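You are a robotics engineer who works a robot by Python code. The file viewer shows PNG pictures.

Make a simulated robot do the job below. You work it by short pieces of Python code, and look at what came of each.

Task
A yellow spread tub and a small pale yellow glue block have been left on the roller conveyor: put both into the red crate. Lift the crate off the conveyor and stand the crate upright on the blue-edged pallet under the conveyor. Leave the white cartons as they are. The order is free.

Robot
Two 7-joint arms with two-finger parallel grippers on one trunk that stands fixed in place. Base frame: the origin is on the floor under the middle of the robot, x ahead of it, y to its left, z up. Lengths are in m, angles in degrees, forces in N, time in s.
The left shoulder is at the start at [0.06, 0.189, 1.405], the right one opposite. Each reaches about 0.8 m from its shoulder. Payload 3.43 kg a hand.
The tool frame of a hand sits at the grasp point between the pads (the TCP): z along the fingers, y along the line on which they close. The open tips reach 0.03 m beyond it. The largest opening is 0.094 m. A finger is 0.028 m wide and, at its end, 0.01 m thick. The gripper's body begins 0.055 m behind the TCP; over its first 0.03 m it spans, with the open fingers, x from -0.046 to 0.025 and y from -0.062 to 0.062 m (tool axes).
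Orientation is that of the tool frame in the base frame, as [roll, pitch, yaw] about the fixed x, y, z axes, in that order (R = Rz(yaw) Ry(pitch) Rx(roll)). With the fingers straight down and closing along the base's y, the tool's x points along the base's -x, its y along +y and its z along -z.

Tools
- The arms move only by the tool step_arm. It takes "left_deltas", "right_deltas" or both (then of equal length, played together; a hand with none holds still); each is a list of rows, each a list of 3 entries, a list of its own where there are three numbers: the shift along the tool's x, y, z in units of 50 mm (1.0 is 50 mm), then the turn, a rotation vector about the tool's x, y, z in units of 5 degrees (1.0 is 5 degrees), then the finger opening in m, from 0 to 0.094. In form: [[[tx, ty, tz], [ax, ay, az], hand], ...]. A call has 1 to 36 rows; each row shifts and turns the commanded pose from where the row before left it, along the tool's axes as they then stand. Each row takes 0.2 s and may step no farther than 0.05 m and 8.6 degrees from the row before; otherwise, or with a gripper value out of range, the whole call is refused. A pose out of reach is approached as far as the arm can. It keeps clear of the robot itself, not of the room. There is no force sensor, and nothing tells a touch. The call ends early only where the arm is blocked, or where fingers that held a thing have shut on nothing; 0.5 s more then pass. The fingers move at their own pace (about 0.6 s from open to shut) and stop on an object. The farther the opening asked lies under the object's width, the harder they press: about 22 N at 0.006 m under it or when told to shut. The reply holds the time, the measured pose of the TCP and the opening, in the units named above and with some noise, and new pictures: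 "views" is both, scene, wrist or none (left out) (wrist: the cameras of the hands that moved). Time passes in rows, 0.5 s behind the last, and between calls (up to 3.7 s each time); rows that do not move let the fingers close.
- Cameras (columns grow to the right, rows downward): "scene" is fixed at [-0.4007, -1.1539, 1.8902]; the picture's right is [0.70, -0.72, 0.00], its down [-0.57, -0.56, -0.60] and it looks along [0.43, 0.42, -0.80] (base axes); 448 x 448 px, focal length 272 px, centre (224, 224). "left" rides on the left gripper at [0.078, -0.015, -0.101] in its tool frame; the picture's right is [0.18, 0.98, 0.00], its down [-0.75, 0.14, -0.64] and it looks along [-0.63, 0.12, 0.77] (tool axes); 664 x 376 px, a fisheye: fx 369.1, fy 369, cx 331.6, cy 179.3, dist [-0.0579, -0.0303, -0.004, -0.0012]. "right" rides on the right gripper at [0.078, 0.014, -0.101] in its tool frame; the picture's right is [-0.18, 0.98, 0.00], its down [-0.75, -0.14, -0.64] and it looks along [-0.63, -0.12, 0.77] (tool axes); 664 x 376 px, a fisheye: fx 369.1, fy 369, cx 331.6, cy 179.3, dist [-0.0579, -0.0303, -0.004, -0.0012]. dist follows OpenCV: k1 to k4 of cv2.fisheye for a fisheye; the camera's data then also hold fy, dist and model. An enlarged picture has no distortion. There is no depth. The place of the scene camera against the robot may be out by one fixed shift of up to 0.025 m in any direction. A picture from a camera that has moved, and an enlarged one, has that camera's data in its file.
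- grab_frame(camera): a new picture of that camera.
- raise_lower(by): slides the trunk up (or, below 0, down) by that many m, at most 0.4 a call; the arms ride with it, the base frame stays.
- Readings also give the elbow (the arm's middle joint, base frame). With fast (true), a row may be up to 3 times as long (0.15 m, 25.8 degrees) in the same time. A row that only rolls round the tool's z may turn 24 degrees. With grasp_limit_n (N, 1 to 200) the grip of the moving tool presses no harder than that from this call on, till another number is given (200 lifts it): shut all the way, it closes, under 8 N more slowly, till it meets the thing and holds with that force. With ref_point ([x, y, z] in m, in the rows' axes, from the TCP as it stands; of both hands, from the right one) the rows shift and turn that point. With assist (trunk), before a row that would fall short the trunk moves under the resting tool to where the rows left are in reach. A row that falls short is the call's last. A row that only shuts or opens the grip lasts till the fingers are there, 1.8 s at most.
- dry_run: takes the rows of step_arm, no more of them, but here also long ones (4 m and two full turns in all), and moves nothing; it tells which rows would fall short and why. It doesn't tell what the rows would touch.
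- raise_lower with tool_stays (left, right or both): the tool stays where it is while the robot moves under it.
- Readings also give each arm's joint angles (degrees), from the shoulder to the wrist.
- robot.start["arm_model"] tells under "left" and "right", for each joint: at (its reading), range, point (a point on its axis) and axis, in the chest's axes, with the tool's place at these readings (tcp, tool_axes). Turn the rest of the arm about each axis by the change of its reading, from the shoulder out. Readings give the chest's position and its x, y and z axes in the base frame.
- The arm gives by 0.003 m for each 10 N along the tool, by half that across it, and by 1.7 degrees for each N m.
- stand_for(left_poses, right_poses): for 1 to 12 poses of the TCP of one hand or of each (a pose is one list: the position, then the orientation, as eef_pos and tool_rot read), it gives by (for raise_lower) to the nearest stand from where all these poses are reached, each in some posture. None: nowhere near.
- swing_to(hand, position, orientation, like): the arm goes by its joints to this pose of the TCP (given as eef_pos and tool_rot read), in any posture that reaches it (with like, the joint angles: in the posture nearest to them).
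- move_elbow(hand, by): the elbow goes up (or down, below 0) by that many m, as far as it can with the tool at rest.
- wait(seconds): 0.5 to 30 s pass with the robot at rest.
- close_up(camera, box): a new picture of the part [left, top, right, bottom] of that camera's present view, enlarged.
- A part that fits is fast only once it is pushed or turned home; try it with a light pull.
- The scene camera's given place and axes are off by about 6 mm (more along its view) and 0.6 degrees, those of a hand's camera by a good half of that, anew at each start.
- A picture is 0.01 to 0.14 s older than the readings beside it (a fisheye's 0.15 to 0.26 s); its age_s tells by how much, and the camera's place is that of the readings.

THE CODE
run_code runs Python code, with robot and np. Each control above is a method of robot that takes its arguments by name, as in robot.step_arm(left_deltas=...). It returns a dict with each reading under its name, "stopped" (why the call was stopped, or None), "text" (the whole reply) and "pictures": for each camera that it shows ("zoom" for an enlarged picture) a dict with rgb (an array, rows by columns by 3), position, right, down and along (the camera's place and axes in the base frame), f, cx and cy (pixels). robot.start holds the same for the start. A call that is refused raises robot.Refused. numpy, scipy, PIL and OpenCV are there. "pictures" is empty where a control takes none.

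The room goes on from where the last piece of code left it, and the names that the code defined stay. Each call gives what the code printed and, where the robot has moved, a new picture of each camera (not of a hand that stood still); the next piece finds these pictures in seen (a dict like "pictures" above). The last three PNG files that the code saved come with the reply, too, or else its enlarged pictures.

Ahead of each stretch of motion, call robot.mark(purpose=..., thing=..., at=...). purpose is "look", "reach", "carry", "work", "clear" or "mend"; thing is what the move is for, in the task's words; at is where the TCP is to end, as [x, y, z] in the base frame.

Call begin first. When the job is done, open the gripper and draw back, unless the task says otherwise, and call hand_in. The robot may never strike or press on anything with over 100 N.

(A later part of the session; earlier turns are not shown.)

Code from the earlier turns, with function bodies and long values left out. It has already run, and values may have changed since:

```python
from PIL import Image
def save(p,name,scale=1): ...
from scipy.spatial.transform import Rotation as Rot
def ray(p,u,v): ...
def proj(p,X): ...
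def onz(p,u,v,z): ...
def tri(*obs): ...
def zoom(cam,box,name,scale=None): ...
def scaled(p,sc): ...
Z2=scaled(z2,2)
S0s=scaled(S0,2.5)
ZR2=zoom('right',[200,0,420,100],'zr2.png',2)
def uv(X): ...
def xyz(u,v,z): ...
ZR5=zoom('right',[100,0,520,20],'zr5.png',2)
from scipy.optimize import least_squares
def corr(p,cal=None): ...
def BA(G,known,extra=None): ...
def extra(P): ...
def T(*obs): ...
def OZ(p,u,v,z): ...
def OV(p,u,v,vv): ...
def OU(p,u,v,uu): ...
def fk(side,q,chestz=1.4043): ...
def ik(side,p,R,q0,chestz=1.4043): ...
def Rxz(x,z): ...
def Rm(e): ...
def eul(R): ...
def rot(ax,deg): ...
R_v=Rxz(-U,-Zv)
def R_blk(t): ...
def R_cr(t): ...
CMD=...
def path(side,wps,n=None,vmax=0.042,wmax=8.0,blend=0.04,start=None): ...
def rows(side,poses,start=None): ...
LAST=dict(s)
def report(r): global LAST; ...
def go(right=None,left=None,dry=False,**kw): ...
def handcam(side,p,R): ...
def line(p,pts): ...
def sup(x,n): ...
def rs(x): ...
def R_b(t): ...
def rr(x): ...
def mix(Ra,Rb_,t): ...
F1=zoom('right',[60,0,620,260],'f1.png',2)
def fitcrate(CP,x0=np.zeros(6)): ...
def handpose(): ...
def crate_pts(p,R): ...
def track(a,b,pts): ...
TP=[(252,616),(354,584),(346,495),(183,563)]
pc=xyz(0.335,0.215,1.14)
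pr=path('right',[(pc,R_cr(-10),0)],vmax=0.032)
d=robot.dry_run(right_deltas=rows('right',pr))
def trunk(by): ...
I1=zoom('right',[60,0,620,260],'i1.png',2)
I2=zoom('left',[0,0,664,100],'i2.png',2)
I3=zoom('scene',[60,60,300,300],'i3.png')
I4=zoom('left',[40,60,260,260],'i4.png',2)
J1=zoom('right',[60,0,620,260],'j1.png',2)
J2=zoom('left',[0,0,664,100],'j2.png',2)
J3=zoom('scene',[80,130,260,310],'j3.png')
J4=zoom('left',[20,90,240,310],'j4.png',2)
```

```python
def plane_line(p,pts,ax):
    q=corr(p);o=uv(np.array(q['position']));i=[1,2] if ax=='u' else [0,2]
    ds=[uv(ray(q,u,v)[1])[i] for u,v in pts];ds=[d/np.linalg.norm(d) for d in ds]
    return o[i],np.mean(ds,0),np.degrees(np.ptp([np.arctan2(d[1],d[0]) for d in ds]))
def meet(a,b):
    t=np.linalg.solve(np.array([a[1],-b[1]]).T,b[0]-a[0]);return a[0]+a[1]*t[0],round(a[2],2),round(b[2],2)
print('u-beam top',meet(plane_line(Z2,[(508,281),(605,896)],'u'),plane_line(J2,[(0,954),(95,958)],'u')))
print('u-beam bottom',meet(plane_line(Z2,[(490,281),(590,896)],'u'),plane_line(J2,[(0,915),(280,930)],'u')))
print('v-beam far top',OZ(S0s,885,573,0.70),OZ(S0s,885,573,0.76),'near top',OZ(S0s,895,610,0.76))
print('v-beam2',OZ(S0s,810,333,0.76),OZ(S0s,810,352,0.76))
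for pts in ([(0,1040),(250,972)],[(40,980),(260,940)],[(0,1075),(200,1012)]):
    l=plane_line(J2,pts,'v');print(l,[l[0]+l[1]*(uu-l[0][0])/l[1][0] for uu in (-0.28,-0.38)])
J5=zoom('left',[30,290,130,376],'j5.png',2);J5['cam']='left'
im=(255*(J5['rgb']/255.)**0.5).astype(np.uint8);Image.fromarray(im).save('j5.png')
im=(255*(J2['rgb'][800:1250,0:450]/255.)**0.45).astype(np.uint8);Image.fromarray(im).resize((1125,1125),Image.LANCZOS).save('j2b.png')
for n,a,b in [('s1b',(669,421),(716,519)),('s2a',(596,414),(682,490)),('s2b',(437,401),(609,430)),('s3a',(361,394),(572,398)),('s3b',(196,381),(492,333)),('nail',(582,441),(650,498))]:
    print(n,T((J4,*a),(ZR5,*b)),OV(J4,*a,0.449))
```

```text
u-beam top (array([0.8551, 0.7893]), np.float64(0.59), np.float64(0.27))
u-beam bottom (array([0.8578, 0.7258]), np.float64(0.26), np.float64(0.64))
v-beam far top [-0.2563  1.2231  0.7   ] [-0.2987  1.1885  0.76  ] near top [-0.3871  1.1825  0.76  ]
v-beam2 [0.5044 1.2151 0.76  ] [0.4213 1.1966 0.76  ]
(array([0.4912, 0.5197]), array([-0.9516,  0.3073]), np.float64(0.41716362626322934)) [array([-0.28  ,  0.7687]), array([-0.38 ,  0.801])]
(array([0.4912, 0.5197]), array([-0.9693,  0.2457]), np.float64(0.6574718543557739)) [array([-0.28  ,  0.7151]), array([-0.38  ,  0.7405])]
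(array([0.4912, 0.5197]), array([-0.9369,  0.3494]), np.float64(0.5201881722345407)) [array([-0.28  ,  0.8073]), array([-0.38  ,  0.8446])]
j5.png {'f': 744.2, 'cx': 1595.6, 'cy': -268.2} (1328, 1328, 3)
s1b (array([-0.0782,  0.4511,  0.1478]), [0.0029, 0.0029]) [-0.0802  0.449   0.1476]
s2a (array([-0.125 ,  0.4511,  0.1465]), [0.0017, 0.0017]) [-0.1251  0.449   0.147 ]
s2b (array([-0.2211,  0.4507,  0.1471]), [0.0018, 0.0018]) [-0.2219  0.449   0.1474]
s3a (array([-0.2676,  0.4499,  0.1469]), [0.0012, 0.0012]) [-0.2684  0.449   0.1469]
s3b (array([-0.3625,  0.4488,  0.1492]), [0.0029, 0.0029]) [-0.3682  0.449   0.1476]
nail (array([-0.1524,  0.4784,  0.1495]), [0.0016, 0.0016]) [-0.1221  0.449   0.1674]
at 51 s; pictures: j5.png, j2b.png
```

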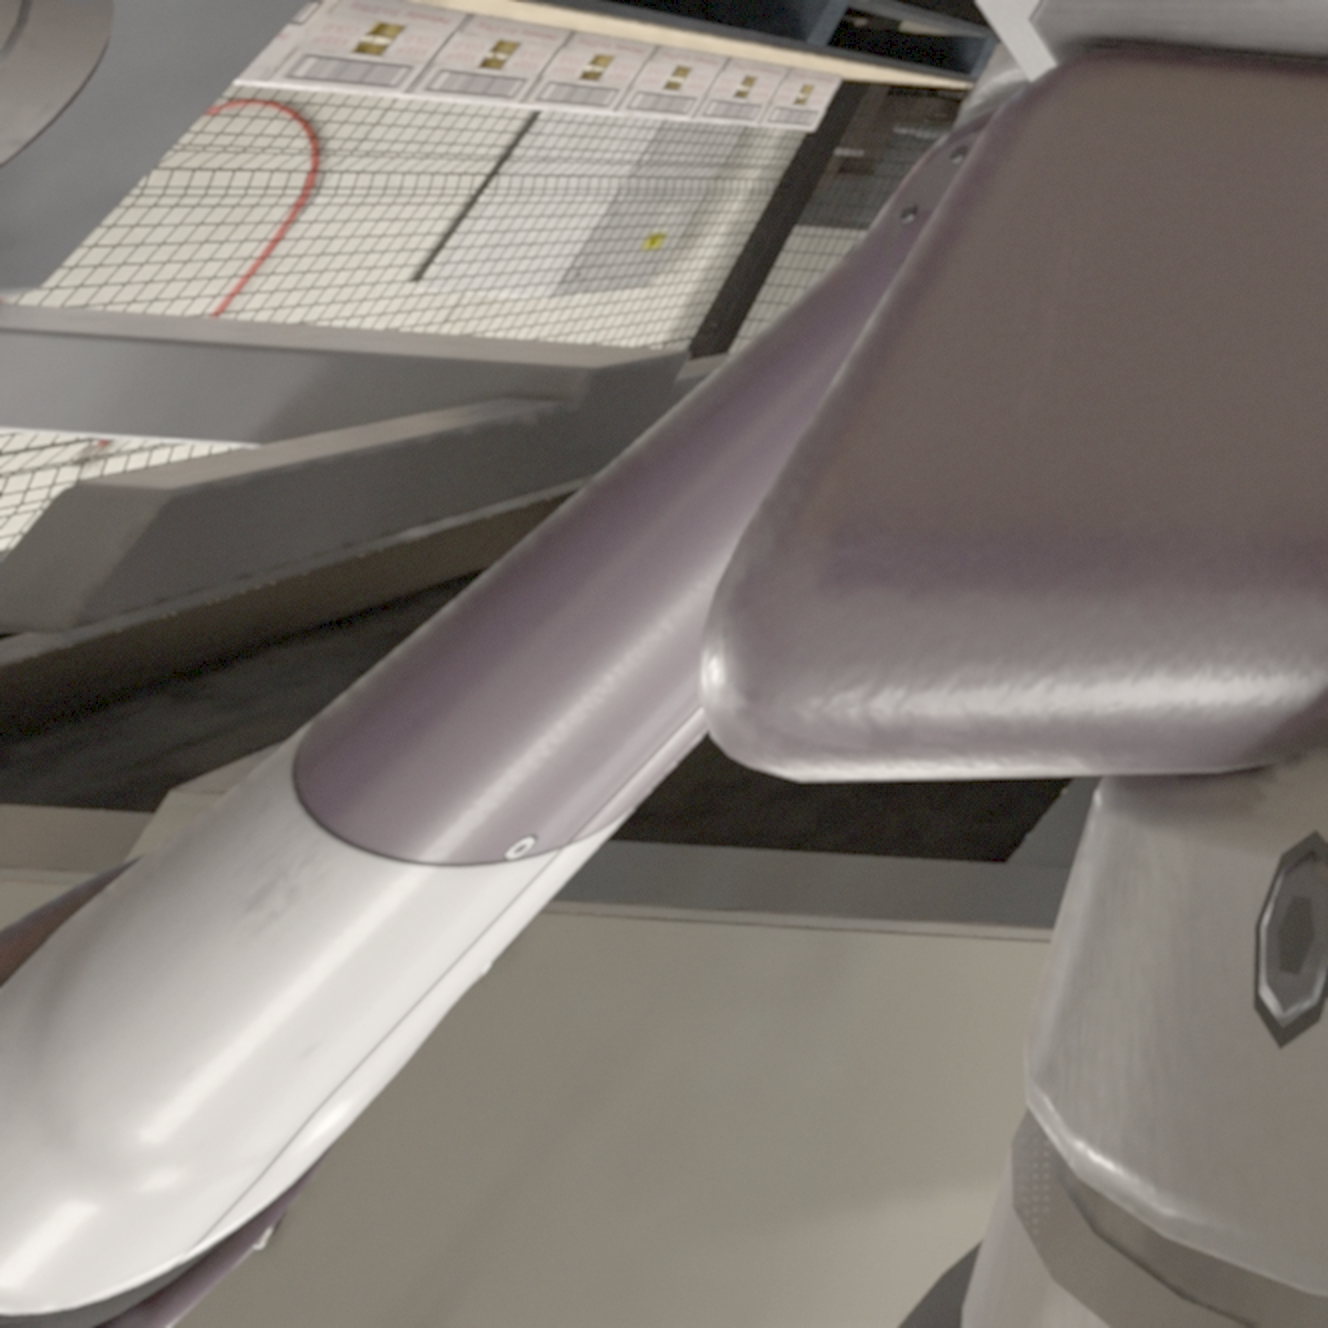

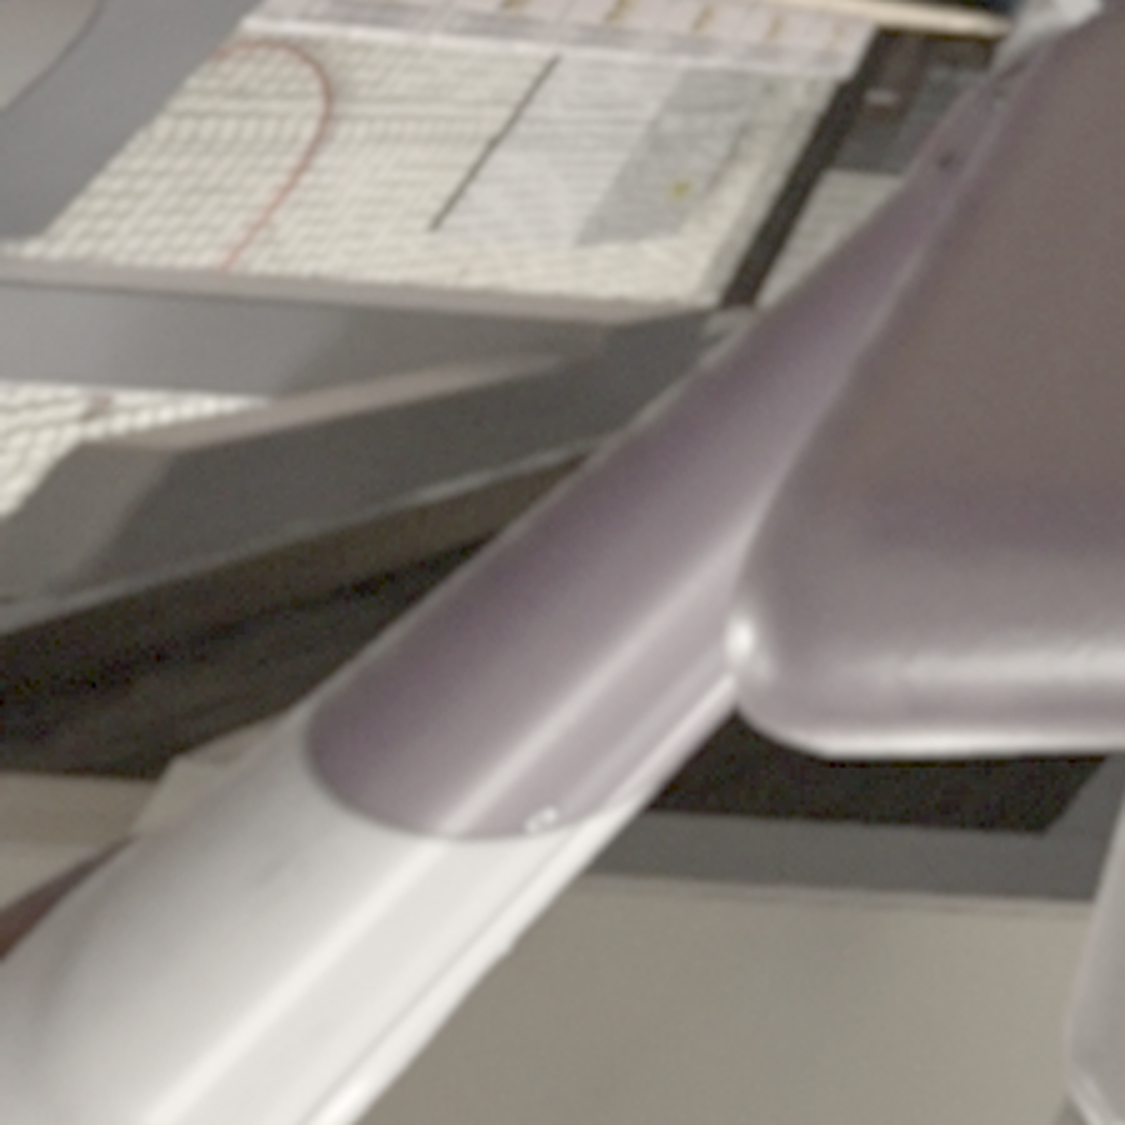

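```python
print('beam end',OZ(J5,163,490,0.726),OZ(J5,78,485,0.726),'bracket',OV(J5,168,788,0.458))
def ik3(p,R,q0,q3,cz):
    def f(x):
        q=np.insert(x,2,q3);pts,Rq=fk('right',q,cz)
        return np.concatenate([(pts[-1]-p)*1000,np.degrees(Rot.from_matrix(Rq.T@R).as_rotvec())*3])
    o=least_squares(f,np.delete(np.array(q0,float),2));return np.insert(o.x,2,q3)
def clear(pts):
    # distance of the elbow and forearm axis from the plate's lower edge / conveyor underside
    ks=[uv(pts[3]),uv(pts[4]),uv((pts[3]+pts[4])/2),uv(pts[2])]
    return min(np.hypot(max(0.455-k[1],0),max(0.785-k[2],0)) for k in ks)
for vv,tl in [(0.51,-7),(0.53,-7),(0.52,-10)]:
    wp=[(xyz(0.24,0.37,0.295),R_cr(-9),0),(xyz(0.06,vv-0.02,0.265),R_cr(tl),0),(xyz(-0.174,vv,0.256),R_cr(tl),0)]
    pr=path('right',wp,vmax=0.032,blend=0.08)
    for q3 in (0,20):
        q=LAST['right_joint angles'];out=[]
        for p,R,g in pr:
            q=ik3(p,R,q,q3,0.5366);pts,_=fk('right',q,0.5366);out.append((round(q[4]),round(q[5]),round(float(clear(pts)),3)))
        print(vv,tl,q3,out[8::2],uv(pts[3]))
```

```text
beam end [-0.3193  0.5535  0.726 ] [-0.3663  0.5515  0.726 ] bracket [-0.1021  0.458   0.7866]
0.51 -7 0 [(-36, 12, 0.147), (-49, 7, 0.116), (-66, 5, 0.089), (-104, 3, 0.071), (-154, 4, 0.062), (-178, 4, 0.059), (-204, 3, 0.063), (-242, 2, 0.067)] [-0.1581  0.4253  0.7251]
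0.51 -7 20 [(-30, 14, 0.154), (-37, 9, 0.124), (-44, 6, 0.098), (-58, 3, 0.081), (-112, 2, 0.071), (-174, 2, 0.067), (-265, 1, 0.071), (-310, 2, 0.075)] [-0.1551  0.4144  0.7222]
0.53 -7 0 [(-35, 12, 0.144), (-42, 8, 0.112), (-44, 6, 0.087), (-48, 4, 0.071), (-72, 2, 0.063), (-157, 1, 0.062), (-491, -1, 0.065), (-506, -3, 0.069)] [-0.155   0.4293  0.7208]
0.53 -7 20 [(-29, 14, 0.151), (-33, 10, 0.121), (-31, 8, 0.096), (-29, 6, 0.081), (-27, 3, 0.072), (-6, 2, 0.069), (18, 4, 0.073), (19, 5, 0.077)] [-0.1523  0.4188  0.7173]
0.52 -10 0 [(-41, 12, 0.147), (-62, 8, 0.116), (-92, 6, 0.089), (-131, 5, 0.072), (-160, 7, 0.063), (-178, 8, 0.06), (-196, 6, 0.064), (-212, 5, 0.068)] [-0.1584  0.4261  0.7238]
0.52 -10 20 [(-34, 14, 0.154), (-48, 9, 0.124), (-68, 6, 0.099), (-104, 4, 0.081), (-149, 4, 0.071), (-177, 5, 0.068), (-206, 4, 0.071), (-237, 3, 0.075)] [-0.1555  0.4152  0.721 ]
at 51 s; pictures: none, as the robot has not moved
```

```python
st=[CMD['right'][0]-[0,0,0.075],CMD['right'][1],0]
for vv,tl in [(0.57,-10),(0.60,-10)]:
    wp=[(xyz(0.17,vv-0.09,0.265),R_cr(-10),0),(xyz(-0.05,vv,0.262),R_cr(tl),0),(xyz(-0.174,vv,0.256),R_cr(tl),0)]
    pr=path('right',wp,vmax=0.032,blend=0.1,start=st)
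    ex=[(xyz(-0.174,vv,0.228),R_cr(-12),0),(xyz(-0.174,vv-0.01,0.32),R_cr(-3),0),(xyz(-0.10,vv-0.1,0.33),R_cr(0),0),(xyz(0.05,0.42,0.33),R_cr(0),0)]
    for q3 in (0,20):
        q=LAST['right_joint angles'];out=[]
        for p,R,g in pr+ex:
            q=ik3(p,R,q,q3,0.4616);pts,_=fk('right',q,0.4616);out.append((round(q[4]),round(q[5]),round(float(clear(pts)),3)))
        print(vv,tl,q3,out[8:-4:2],'|',out[-4:],np.round(q))
for p,R,g in pr[:12:2]:
    c=crate_pts(p,R)[4];print(c,xyz(*c))
```

```text
0.57 -10 0 [(-23, 21, 0.177), (-22, 19, 0.155), (-21, 17, 0.136), (-18, 14, 0.122), (-12, 13, 0.113), (-5, 14, 0.109), (3, 14, 0.109), (8, 15, 0.112)] | [(20, 8, 0.121), (1, 35, 0.105), (0, 29, 0.117), (0, 28, 0.141)] [ 15.  17.   0. 135.   0.  28. -60.]
0.57 -10 20 [(-21, 23, 0.185), (-20, 21, 0.163), (-18, 19, 0.146), (-15, 17, 0.133), (-10, 16, 0.124), (-4, 16, 0.119), (2, 16, 0.119), (7, 17, 0.122)] | [(16, 10, 0.13), (1, 37, 0.114), (0, 32, 0.125), (0, 31, 0.149)] [ 15.   5.  20. 124.   0.  31. -60.]
0.6 -10 0 [(-21, 23, 0.174), (-19, 22, 0.152), (-17, 20, 0.135), (-14, 18, 0.122), (-9, 18, 0.114), (-4, 18, 0.112), (2, 18, 0.113), (6, 19, 0.117)] | [(12, 12, 0.128), (1, 38, 0.107), (0, 33, 0.109), (0, 28, 0.141)] [ 15.  17.   0. 135.   0.  28. -60.]
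0.6 -10 20 [(-19, 25, 0.182), (-17, 24, 0.161), (-15, 22, 0.145), (-12, 21, 0.132), (-8, 20, 0.125), (-3, 20, 0.122), (1, 21, 0.123), (5, 21, 0.126)] | [(10, 15, 0.136), (1, 41, 0.115), (0, 35, 0.116), (0, 31, 0.149)] [ 15.   5.  20. 124.   0.  31. -60.]
[0.1856 0.2119 0.3014] [ 0.2811 -0.0186  0.3014]
[0.1598 0.2582 0.3014] [ 0.2955 -0.0696  0.3014]
[0.1287 0.3137 0.3014] [ 0.3128 -0.1308  0.3014]
[0.0976 0.3692 0.3014] [ 0.3301 -0.1921  0.3014]
[0.0663 0.4244 0.3014] [ 0.347  -0.2533  0.3014]
[0.0285 0.4724 0.3012] [ 0.3542 -0.3139  0.3012]
at 51 s; pictures: none, as the robot has not moved
```

```python
vv=0.59
robot.mark(purpose='carry',thing='red crate',at=[float(x) for x in xyz(-0.174,vv,0.229)])
r=trunk(-0.075)
wp=[(xyz(0.17,vv-0.09,0.267),R_cr(-10),0),(xyz(-0.05,vv,0.264),R_cr(-11),0),(xyz(-0.174,vv,0.252),R_cr(-12),0)]
pr=path('right',wp,vmax=0.032,blend=0.1)
d=robot.dry_run(right_deltas=rows('right',pr));print(len(pr),d['text'])
K0=zoom('right',[60,0,620,260],'k0.png',2);tk=track(F1,K0,TP);print(tk)
if d['text']=='every row is in reach' and not r['stopped'] and abs(tk[1][0]-354)+abs(tk[1][1]-584)<6:
    r=go(pr,views='none')
K1=zoom('right',[60,0,620,260],'k1.png',2);K1['cam']='right'
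print(crate_pts(*handpose()));print(track(F1,K1,TP))
K2=zoom('left',[20,100,240,320],'k2.png',2);K2['cam']='left'
K3=zoom('scene',[120,150,260,290],'k3.png');K3['cam']='scene'
```

```text
stopped None t 53.1 chest [0.0001, 0.0011, 0.4622]
left uvz [ 0.4957 -0.0008  0.3769] err [ 0.0007 -0.0008  0.0019] roterr [ 0.01 -0.09  0.17] gap 0.0939 q [40.3, 11.5, 9.7, 117.1, 25.8, 45.2, -111.0] elbow [ 0.2963 -0.0832  0.7531]
right uvz [0.3343 0.2152 0.2647] err [-0.0007  0.0002 -0.0003] roterr [ 0.3 -0.1  0.1] gap 0.0198 q [-44.5, 34.8, 16.4, 92.4, -16.3, 37.4, 12.7] elbow [0.147  0.1778 0.6647]
24 every row is in reach
k0.png {'f': 513.6, 'cx': 614.8, 'cy': 804.2} (1328, 1328, 3)
[(252, 615, 0.95), (354, 584, 0.99), (346, 495, 0.99), (183, 562, 0.94)]
stopped None t 59.2 chest [0.0006, -0.0009, 0.4619]
left uvz [ 0.4954 -0.001   0.3781] err [ 0.0004 -0.001   0.0031] roterr [ 0.12 -0.18  0.14] gap 0.0939 q [40.5, 11.6, 9.9, 117.2, 25.9, 45.2, -111.3] elbow [ 0.2963 -0.0832  0.7531]
right uvz [-0.1737  0.5911  0.2515] err [ 0.0003  0.0011 -0.0005] roterr [ 0.2  0.  -0.1] gap 0.0198 q [57.5, 32.2, 15.7, 104.4, 9.2, 16.2, -110.9] elbow [-0.1399  0.3978  0.6773]
k1.png {'f': 513.6, 'cx': 614.8, 'cy': 804.2} (1328, 1328, 3)
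[[-0.3072  0.59    0.1694]
 [-0.0252  0.5913  0.1687]
 [-0.308   0.766   0.1689]
 [-0.026   0.7673  0.1682]
 [-0.3179  0.5773  0.2875]
 [-0.0139  0.5787  0.2868]
 [-0.3188  0.7793  0.2869]
 [-0.0148  0.7807  0.2861]]
[(253, 615, 0.97), (355, 584, 0.98), (347, 495, 0.97), (184, 562, 0.98)]
k2.png {'f': 1046.2, 'cx': 1594.6, 'cy': 482.8} (1328, 1328, 3)
k3.png {'f': 1743.4, 'cx': 665.6, 'cy': 473.6} (896, 896, 3)
at 59 s; pictures: scene, right, left, k1.png, k2.png, k3.png
```

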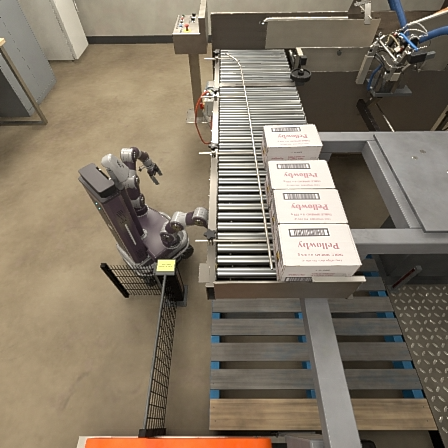

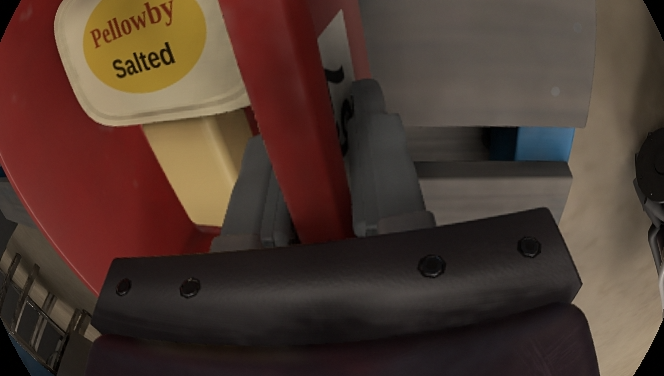

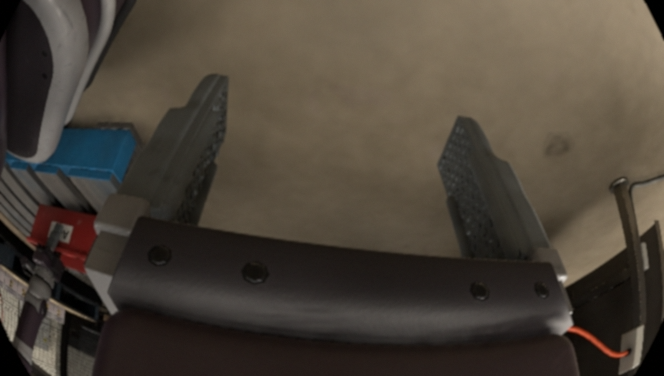

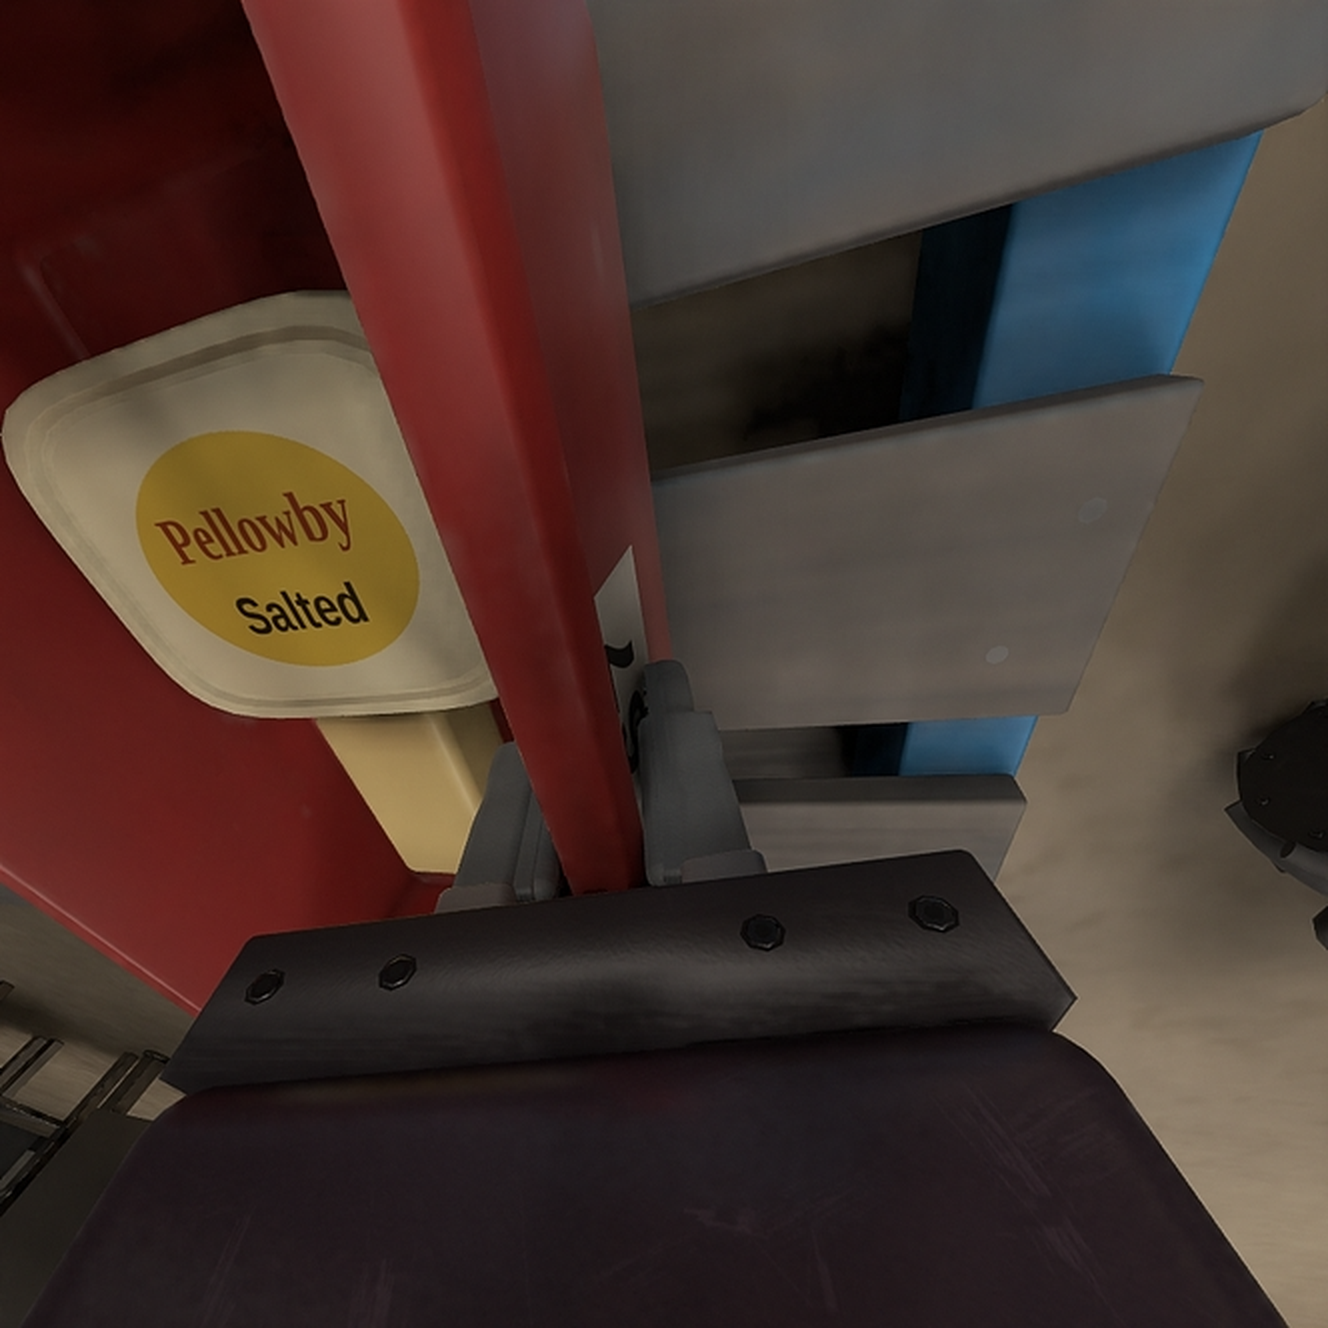

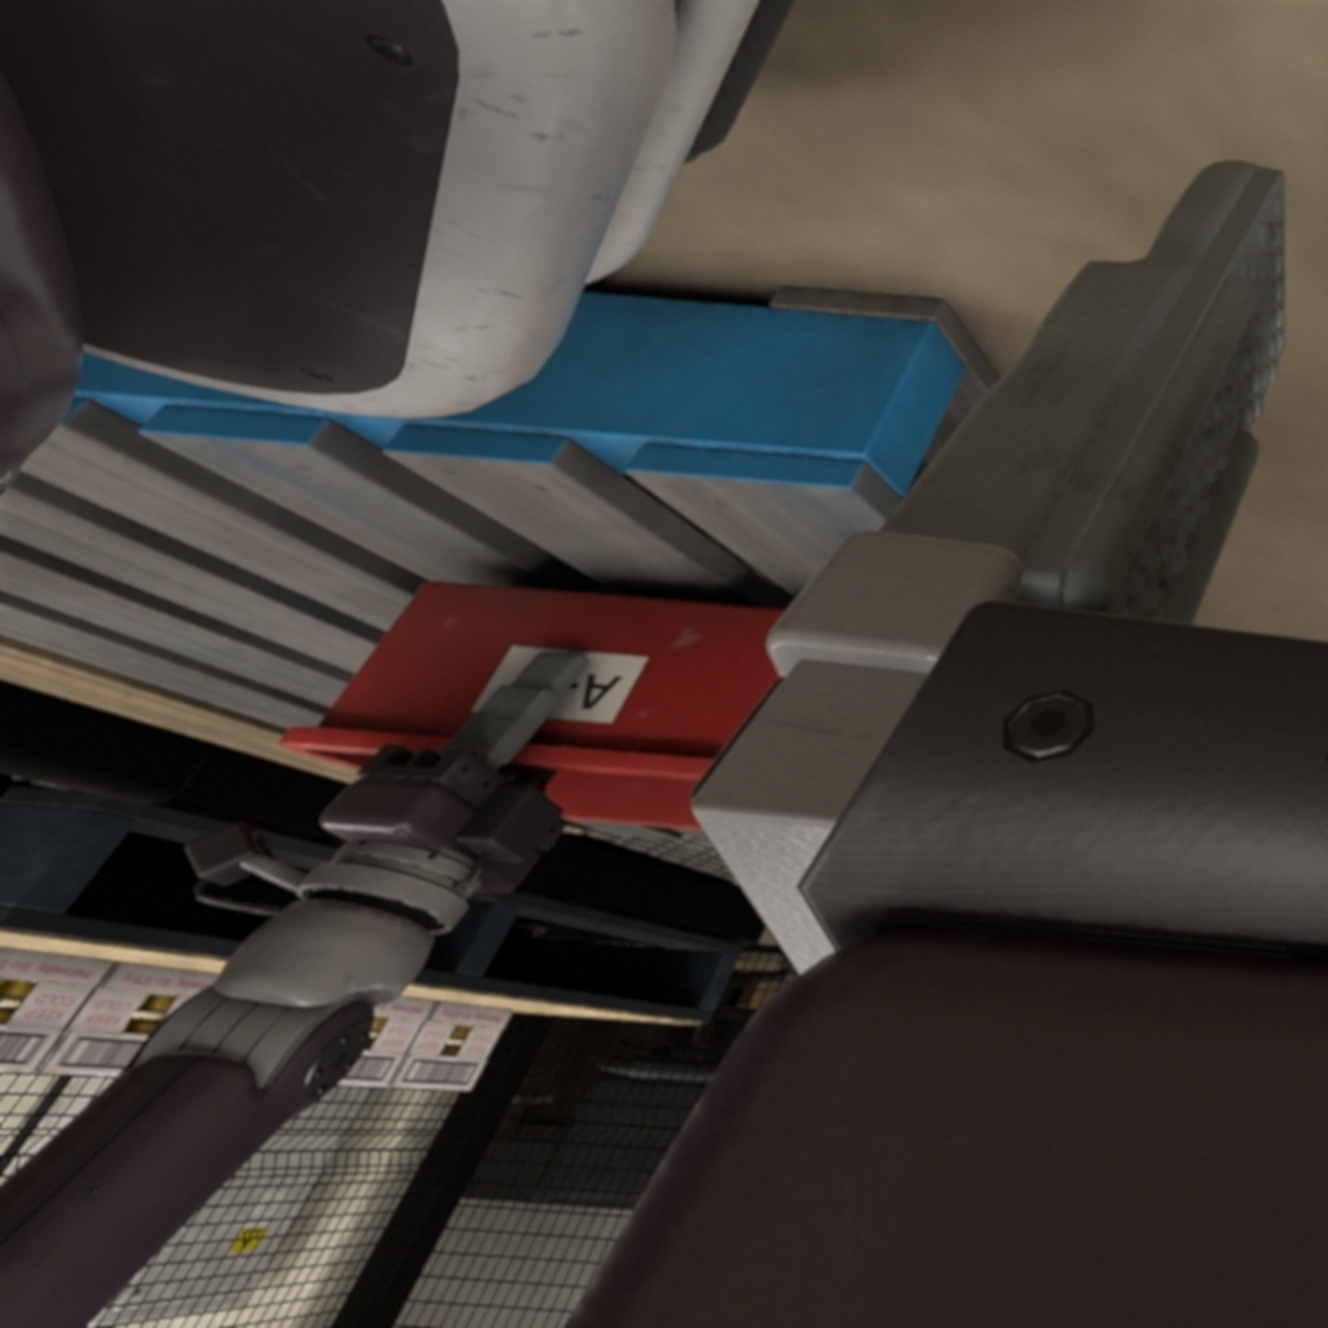

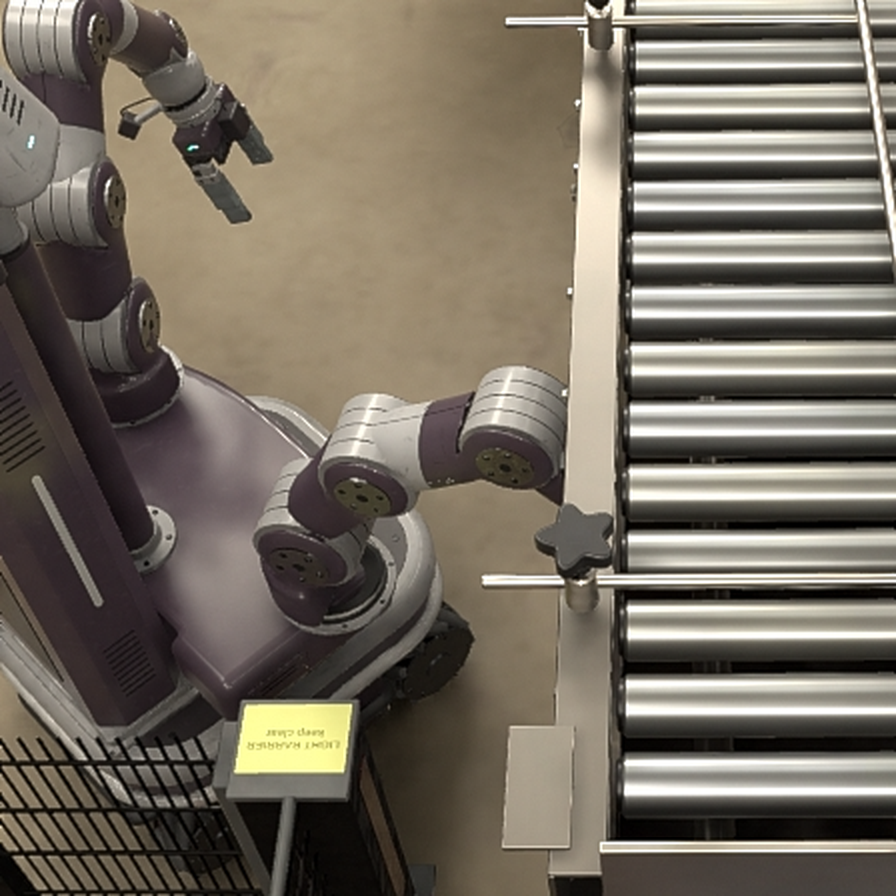

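```python
zs=[]
for n,a,b in [('s2a',(1068,713),(552,463)),('s2b',(1202,380),(383,449)),('s1b',(1026,800),(624,472)),('nail',(997,655),(541,488))]:
    X,e=T((K1,*a),(K2,*b));zs.append(X[2]);print(n,X,e)
print('crate edge by left cam',OV(K2,440,583,0.59),OV(K2,770,608,0.591))
zp=float(np.clip(np.mean(zs),0.143,0.148));dz=0.169-zp+0.003;print(zp,dz)
p0,R0c,_=CMD['right']
pr=[(p0-[0,0,dz*k],R0c,0) for k in (0.35,0.65,0.85,1.0)]
r=go(pr,views='none')
M1=zoom('right',[60,0,620,260],'m1.png',2);M1['cam']='right'
print(crate_pts(*handpose()));print(track(F1,M1,TP))
M2=zoom('left',[20,170,120,270],'m2.png',1.5);M2['cam']='left'
```

```text
s2a [-0.1186  0.4463  0.1469] [0.0031, 0.0031]
s2b [-0.2165  0.4461  0.1459] [0.004, 0.004]
s1b [-0.0775  0.4489  0.1481] [0.0034, 0.0034]
nail [-0.1462  0.4755  0.1493] [0.0038, 0.0038]
crate edge by left cam [-0.3005  0.59    0.1692] [-0.0727  0.591   0.1677]
0.14755209521119067 0.02444790478880934
stopped None t 60.5 chest [0.0003, -0.0005, 0.4621]
left uvz [ 0.4955 -0.0013  0.3778] err [ 0.0005 -0.0013  0.0028] roterr [ 0.11 -0.08  0.17] gap 0.0939 q [40.4, 11.7, 9.9, 117.2, 25.9, 45.1, -111.3] elbow [ 0.2963 -0.0832  0.7531]
right uvz [-0.1758  0.5924  0.2307] err [-0.0018  0.0024  0.0031] roterr [-0.9 -0.2 -0.2] gap 0.0198 q [57.8, 34.2, 17.9, 103.4, 12.8, 11.9, -114.8] elbow [-0.1414  0.4066  0.6647]
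m1.png {'f': 513.6, 'cx': 614.8, 'cy': 804.2} (1328, 1328, 3)
[[-0.3096  0.5927  0.1491]
 [-0.0276  0.5945  0.1474]
 [-0.3106  0.7687  0.1519]
 [-0.0287  0.7704  0.1503]
 [-0.3198  0.5777  0.2669]
 [-0.0158  0.5796  0.2651]
 [-0.321   0.7797  0.2702]
 [-0.017   0.7816  0.2684]]
[(252, 616, 0.98), (354, 584, 0.99), (346, 495, 0.98), (183, 563, 0.99)]
m2.png {'f': 1419.9, 'cx': 1941.0, 'cy': 242.39999999999998} (996, 996, 3)
at 60 s; pictures: scene, right, m1.png, m2.png
```

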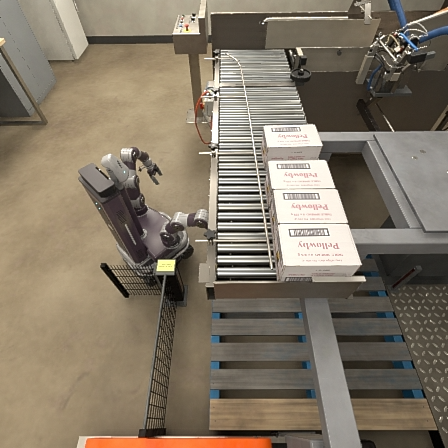

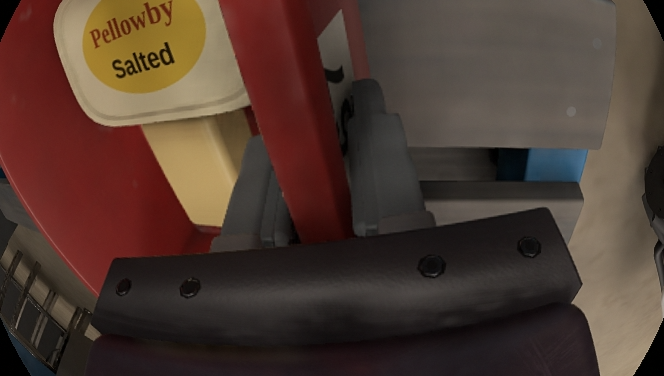

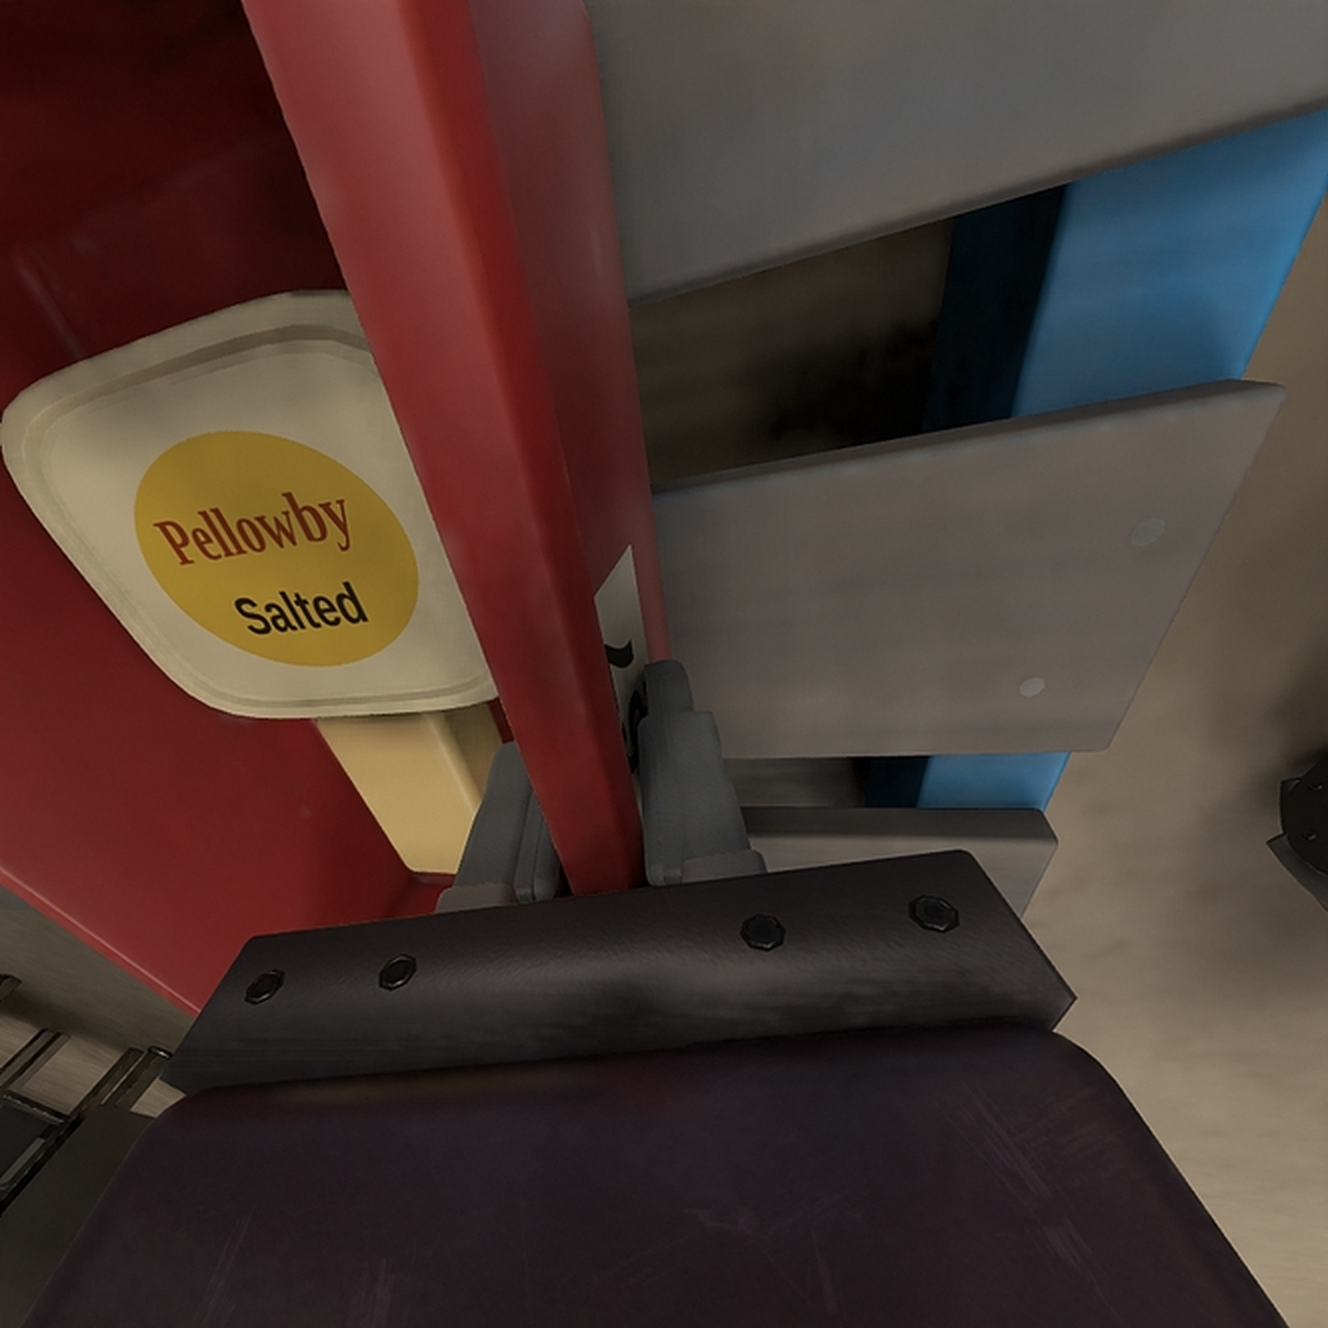

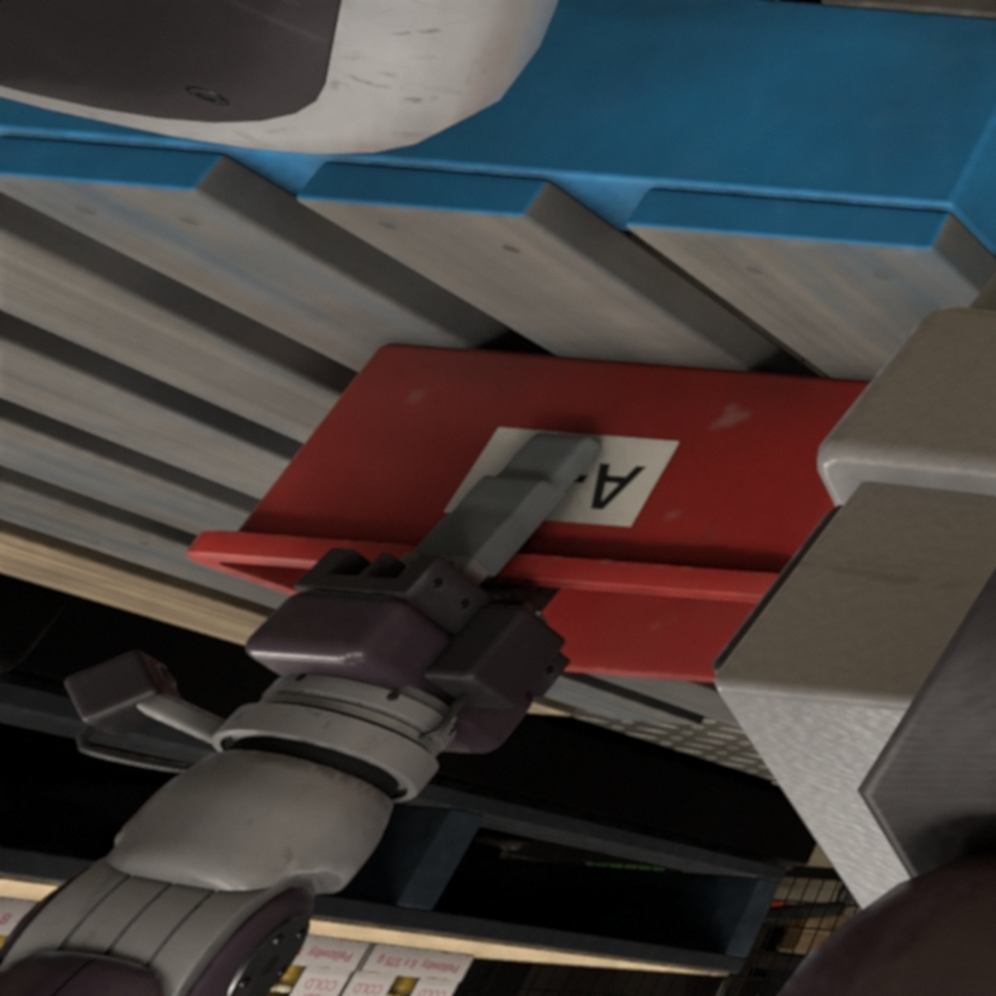

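```python
p0,R0c,_=CMD['right'];ax=handpose()[1][:,2]
pend=xyz(-0.03,0.43,0.33)
p1=[(p0,R0c,0.038)]
p2=path('right',[(p0-ax*0.075,R0c,0.038),(p0-ax*0.105,R_cr(-9),0.045),(pend,R_v,0.094)],vmax=0.032,blend=0.015,start=p1[-1])
q=LAST['right_joint angles']
for p,R,g in p2:
    q=ik3(p,R,q,10,0.462);pts,_=fk('right',q,0.462);print(uv(p),round(g,3),np.round(q),round(float(clear(pts)),3),'inner tip',uv(p+R@[0,-g/2,0.03]))
d=robot.dry_run(right_deltas=rows('right',p1+p2));print(d['text'])
if d['text']=='every row is in reach':
    robot.mark(purpose='clear',thing='red crate',at=[float(x) for x in pend])
    r=go(p1+p2,views='none')
    N1=zoom('right',[0,0,664,100],'n1.png',2);N1['cam']='right'
    N2=zoom('left',[20,100,240,320],'n2.png',1.5);N2['cam']='left'
    N3=robot.grab_frame(camera='scene')['pictures']['scene'];save(N3,'n3.png',2.5)
```

```text
[-0.174   0.5877  0.2374] 0.038 [  58.   37.   10.  109.   12.   13. -114.] 0.124 inner tip [-0.174   0.6126  0.212 ]
[-0.1739  0.5832  0.2571] 0.038 [  58.   34.   10.  110.   10.   15. -112.] 0.117 inner tip [-0.1739  0.6081  0.2317]
[-0.1737  0.5765  0.2866] 0.038 [  58.   29.   10.  111.    8.   18. -111.] 0.115 inner tip [-0.1737  0.6013  0.2613]
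[-0.1736  0.5697  0.3162] 0.042 [  58.   24.   10.  111.    6.   25. -108.] 0.111 inner tip [-0.1736  0.5956  0.2904]
[-0.1618  0.5554  0.3299] 0.049 [  56.   21.   10.  112.    3.   29. -104.] 0.11 inner tip [-0.1618  0.5839  0.3037]
[-0.1398  0.5345  0.3299] 0.057 [  53.   18.   10.  117.    2.   28. -100.] 0.111 inner tip [-0.1398  0.5661  0.3035]
[-0.1179  0.5136  0.3299] 0.064 [ 50.  16.  10. 121.   1.  27. -96.] 0.113 inner tip [-0.1179  0.5483  0.3032]
[-0.0959  0.4927  0.33  ] 0.072 [ 46.  14.  10. 125.   0.  27. -91.] 0.118 inner tip [-0.0959  0.5305  0.3026]
[-0.0739  0.4718  0.33  ] 0.079 [ 42.  12.  10. 129.  -0.  27. -86.] 0.123 inner tip [-0.0739  0.5127  0.3019]
[-0.052   0.4509  0.33  ] 0.087 [ 37.  10.  10. 132.  -0.  27. -81.] 0.13 inner tip [-0.052   0.4949  0.301 ]
[-0.0373  0.437   0.33  ] 0.092 [ 33.   9.  10. 133.  -0.  27. -78.] 0.135 inner tip [-0.0373  0.483   0.3004]
[-0.03  0.43  0.33] 0.094 [ 31.   8.  10. 134.   0.  27. -76.] 0.138 inner tip [-0.03   0.477  0.3  ]
every row is in reach
stopped None t 64.4 chest [-0.0003, -0.0003, 0.4613]
left uvz [ 0.4947 -0.0017  0.3767] err [-0.0003 -0.0017  0.0017] roterr [ 0.11 -0.08  0.17] gap 0.0939 q [40.4, 11.7, 9.9, 117.2, 25.9, 45.2, -111.3] elbow [ 0.2963 -0.0832  0.7531]
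right uvz [-0.0299  0.4282  0.3288] err [ 0.0001 -0.0018 -0.0012] roterr [ 0.1 -0.2 -0.1] gap 0.094 q [31.6, 4.7, 16.5, 130.7, 0.0, 28.2, -76.5] elbow [-0.0689  0.2773  0.7554]
n1.png {'f': 309.6, 'cx': 663.6, 'cy': 663.6} (1328, 1328, 3)
n2.png {'f': 784.6500000000001, 'cx': 1195.9499999999998, 'cy': 362.1} (996, 996, 3)
at 64 s; pictures: scene, right, n1.png, n2.png, n3.png
```

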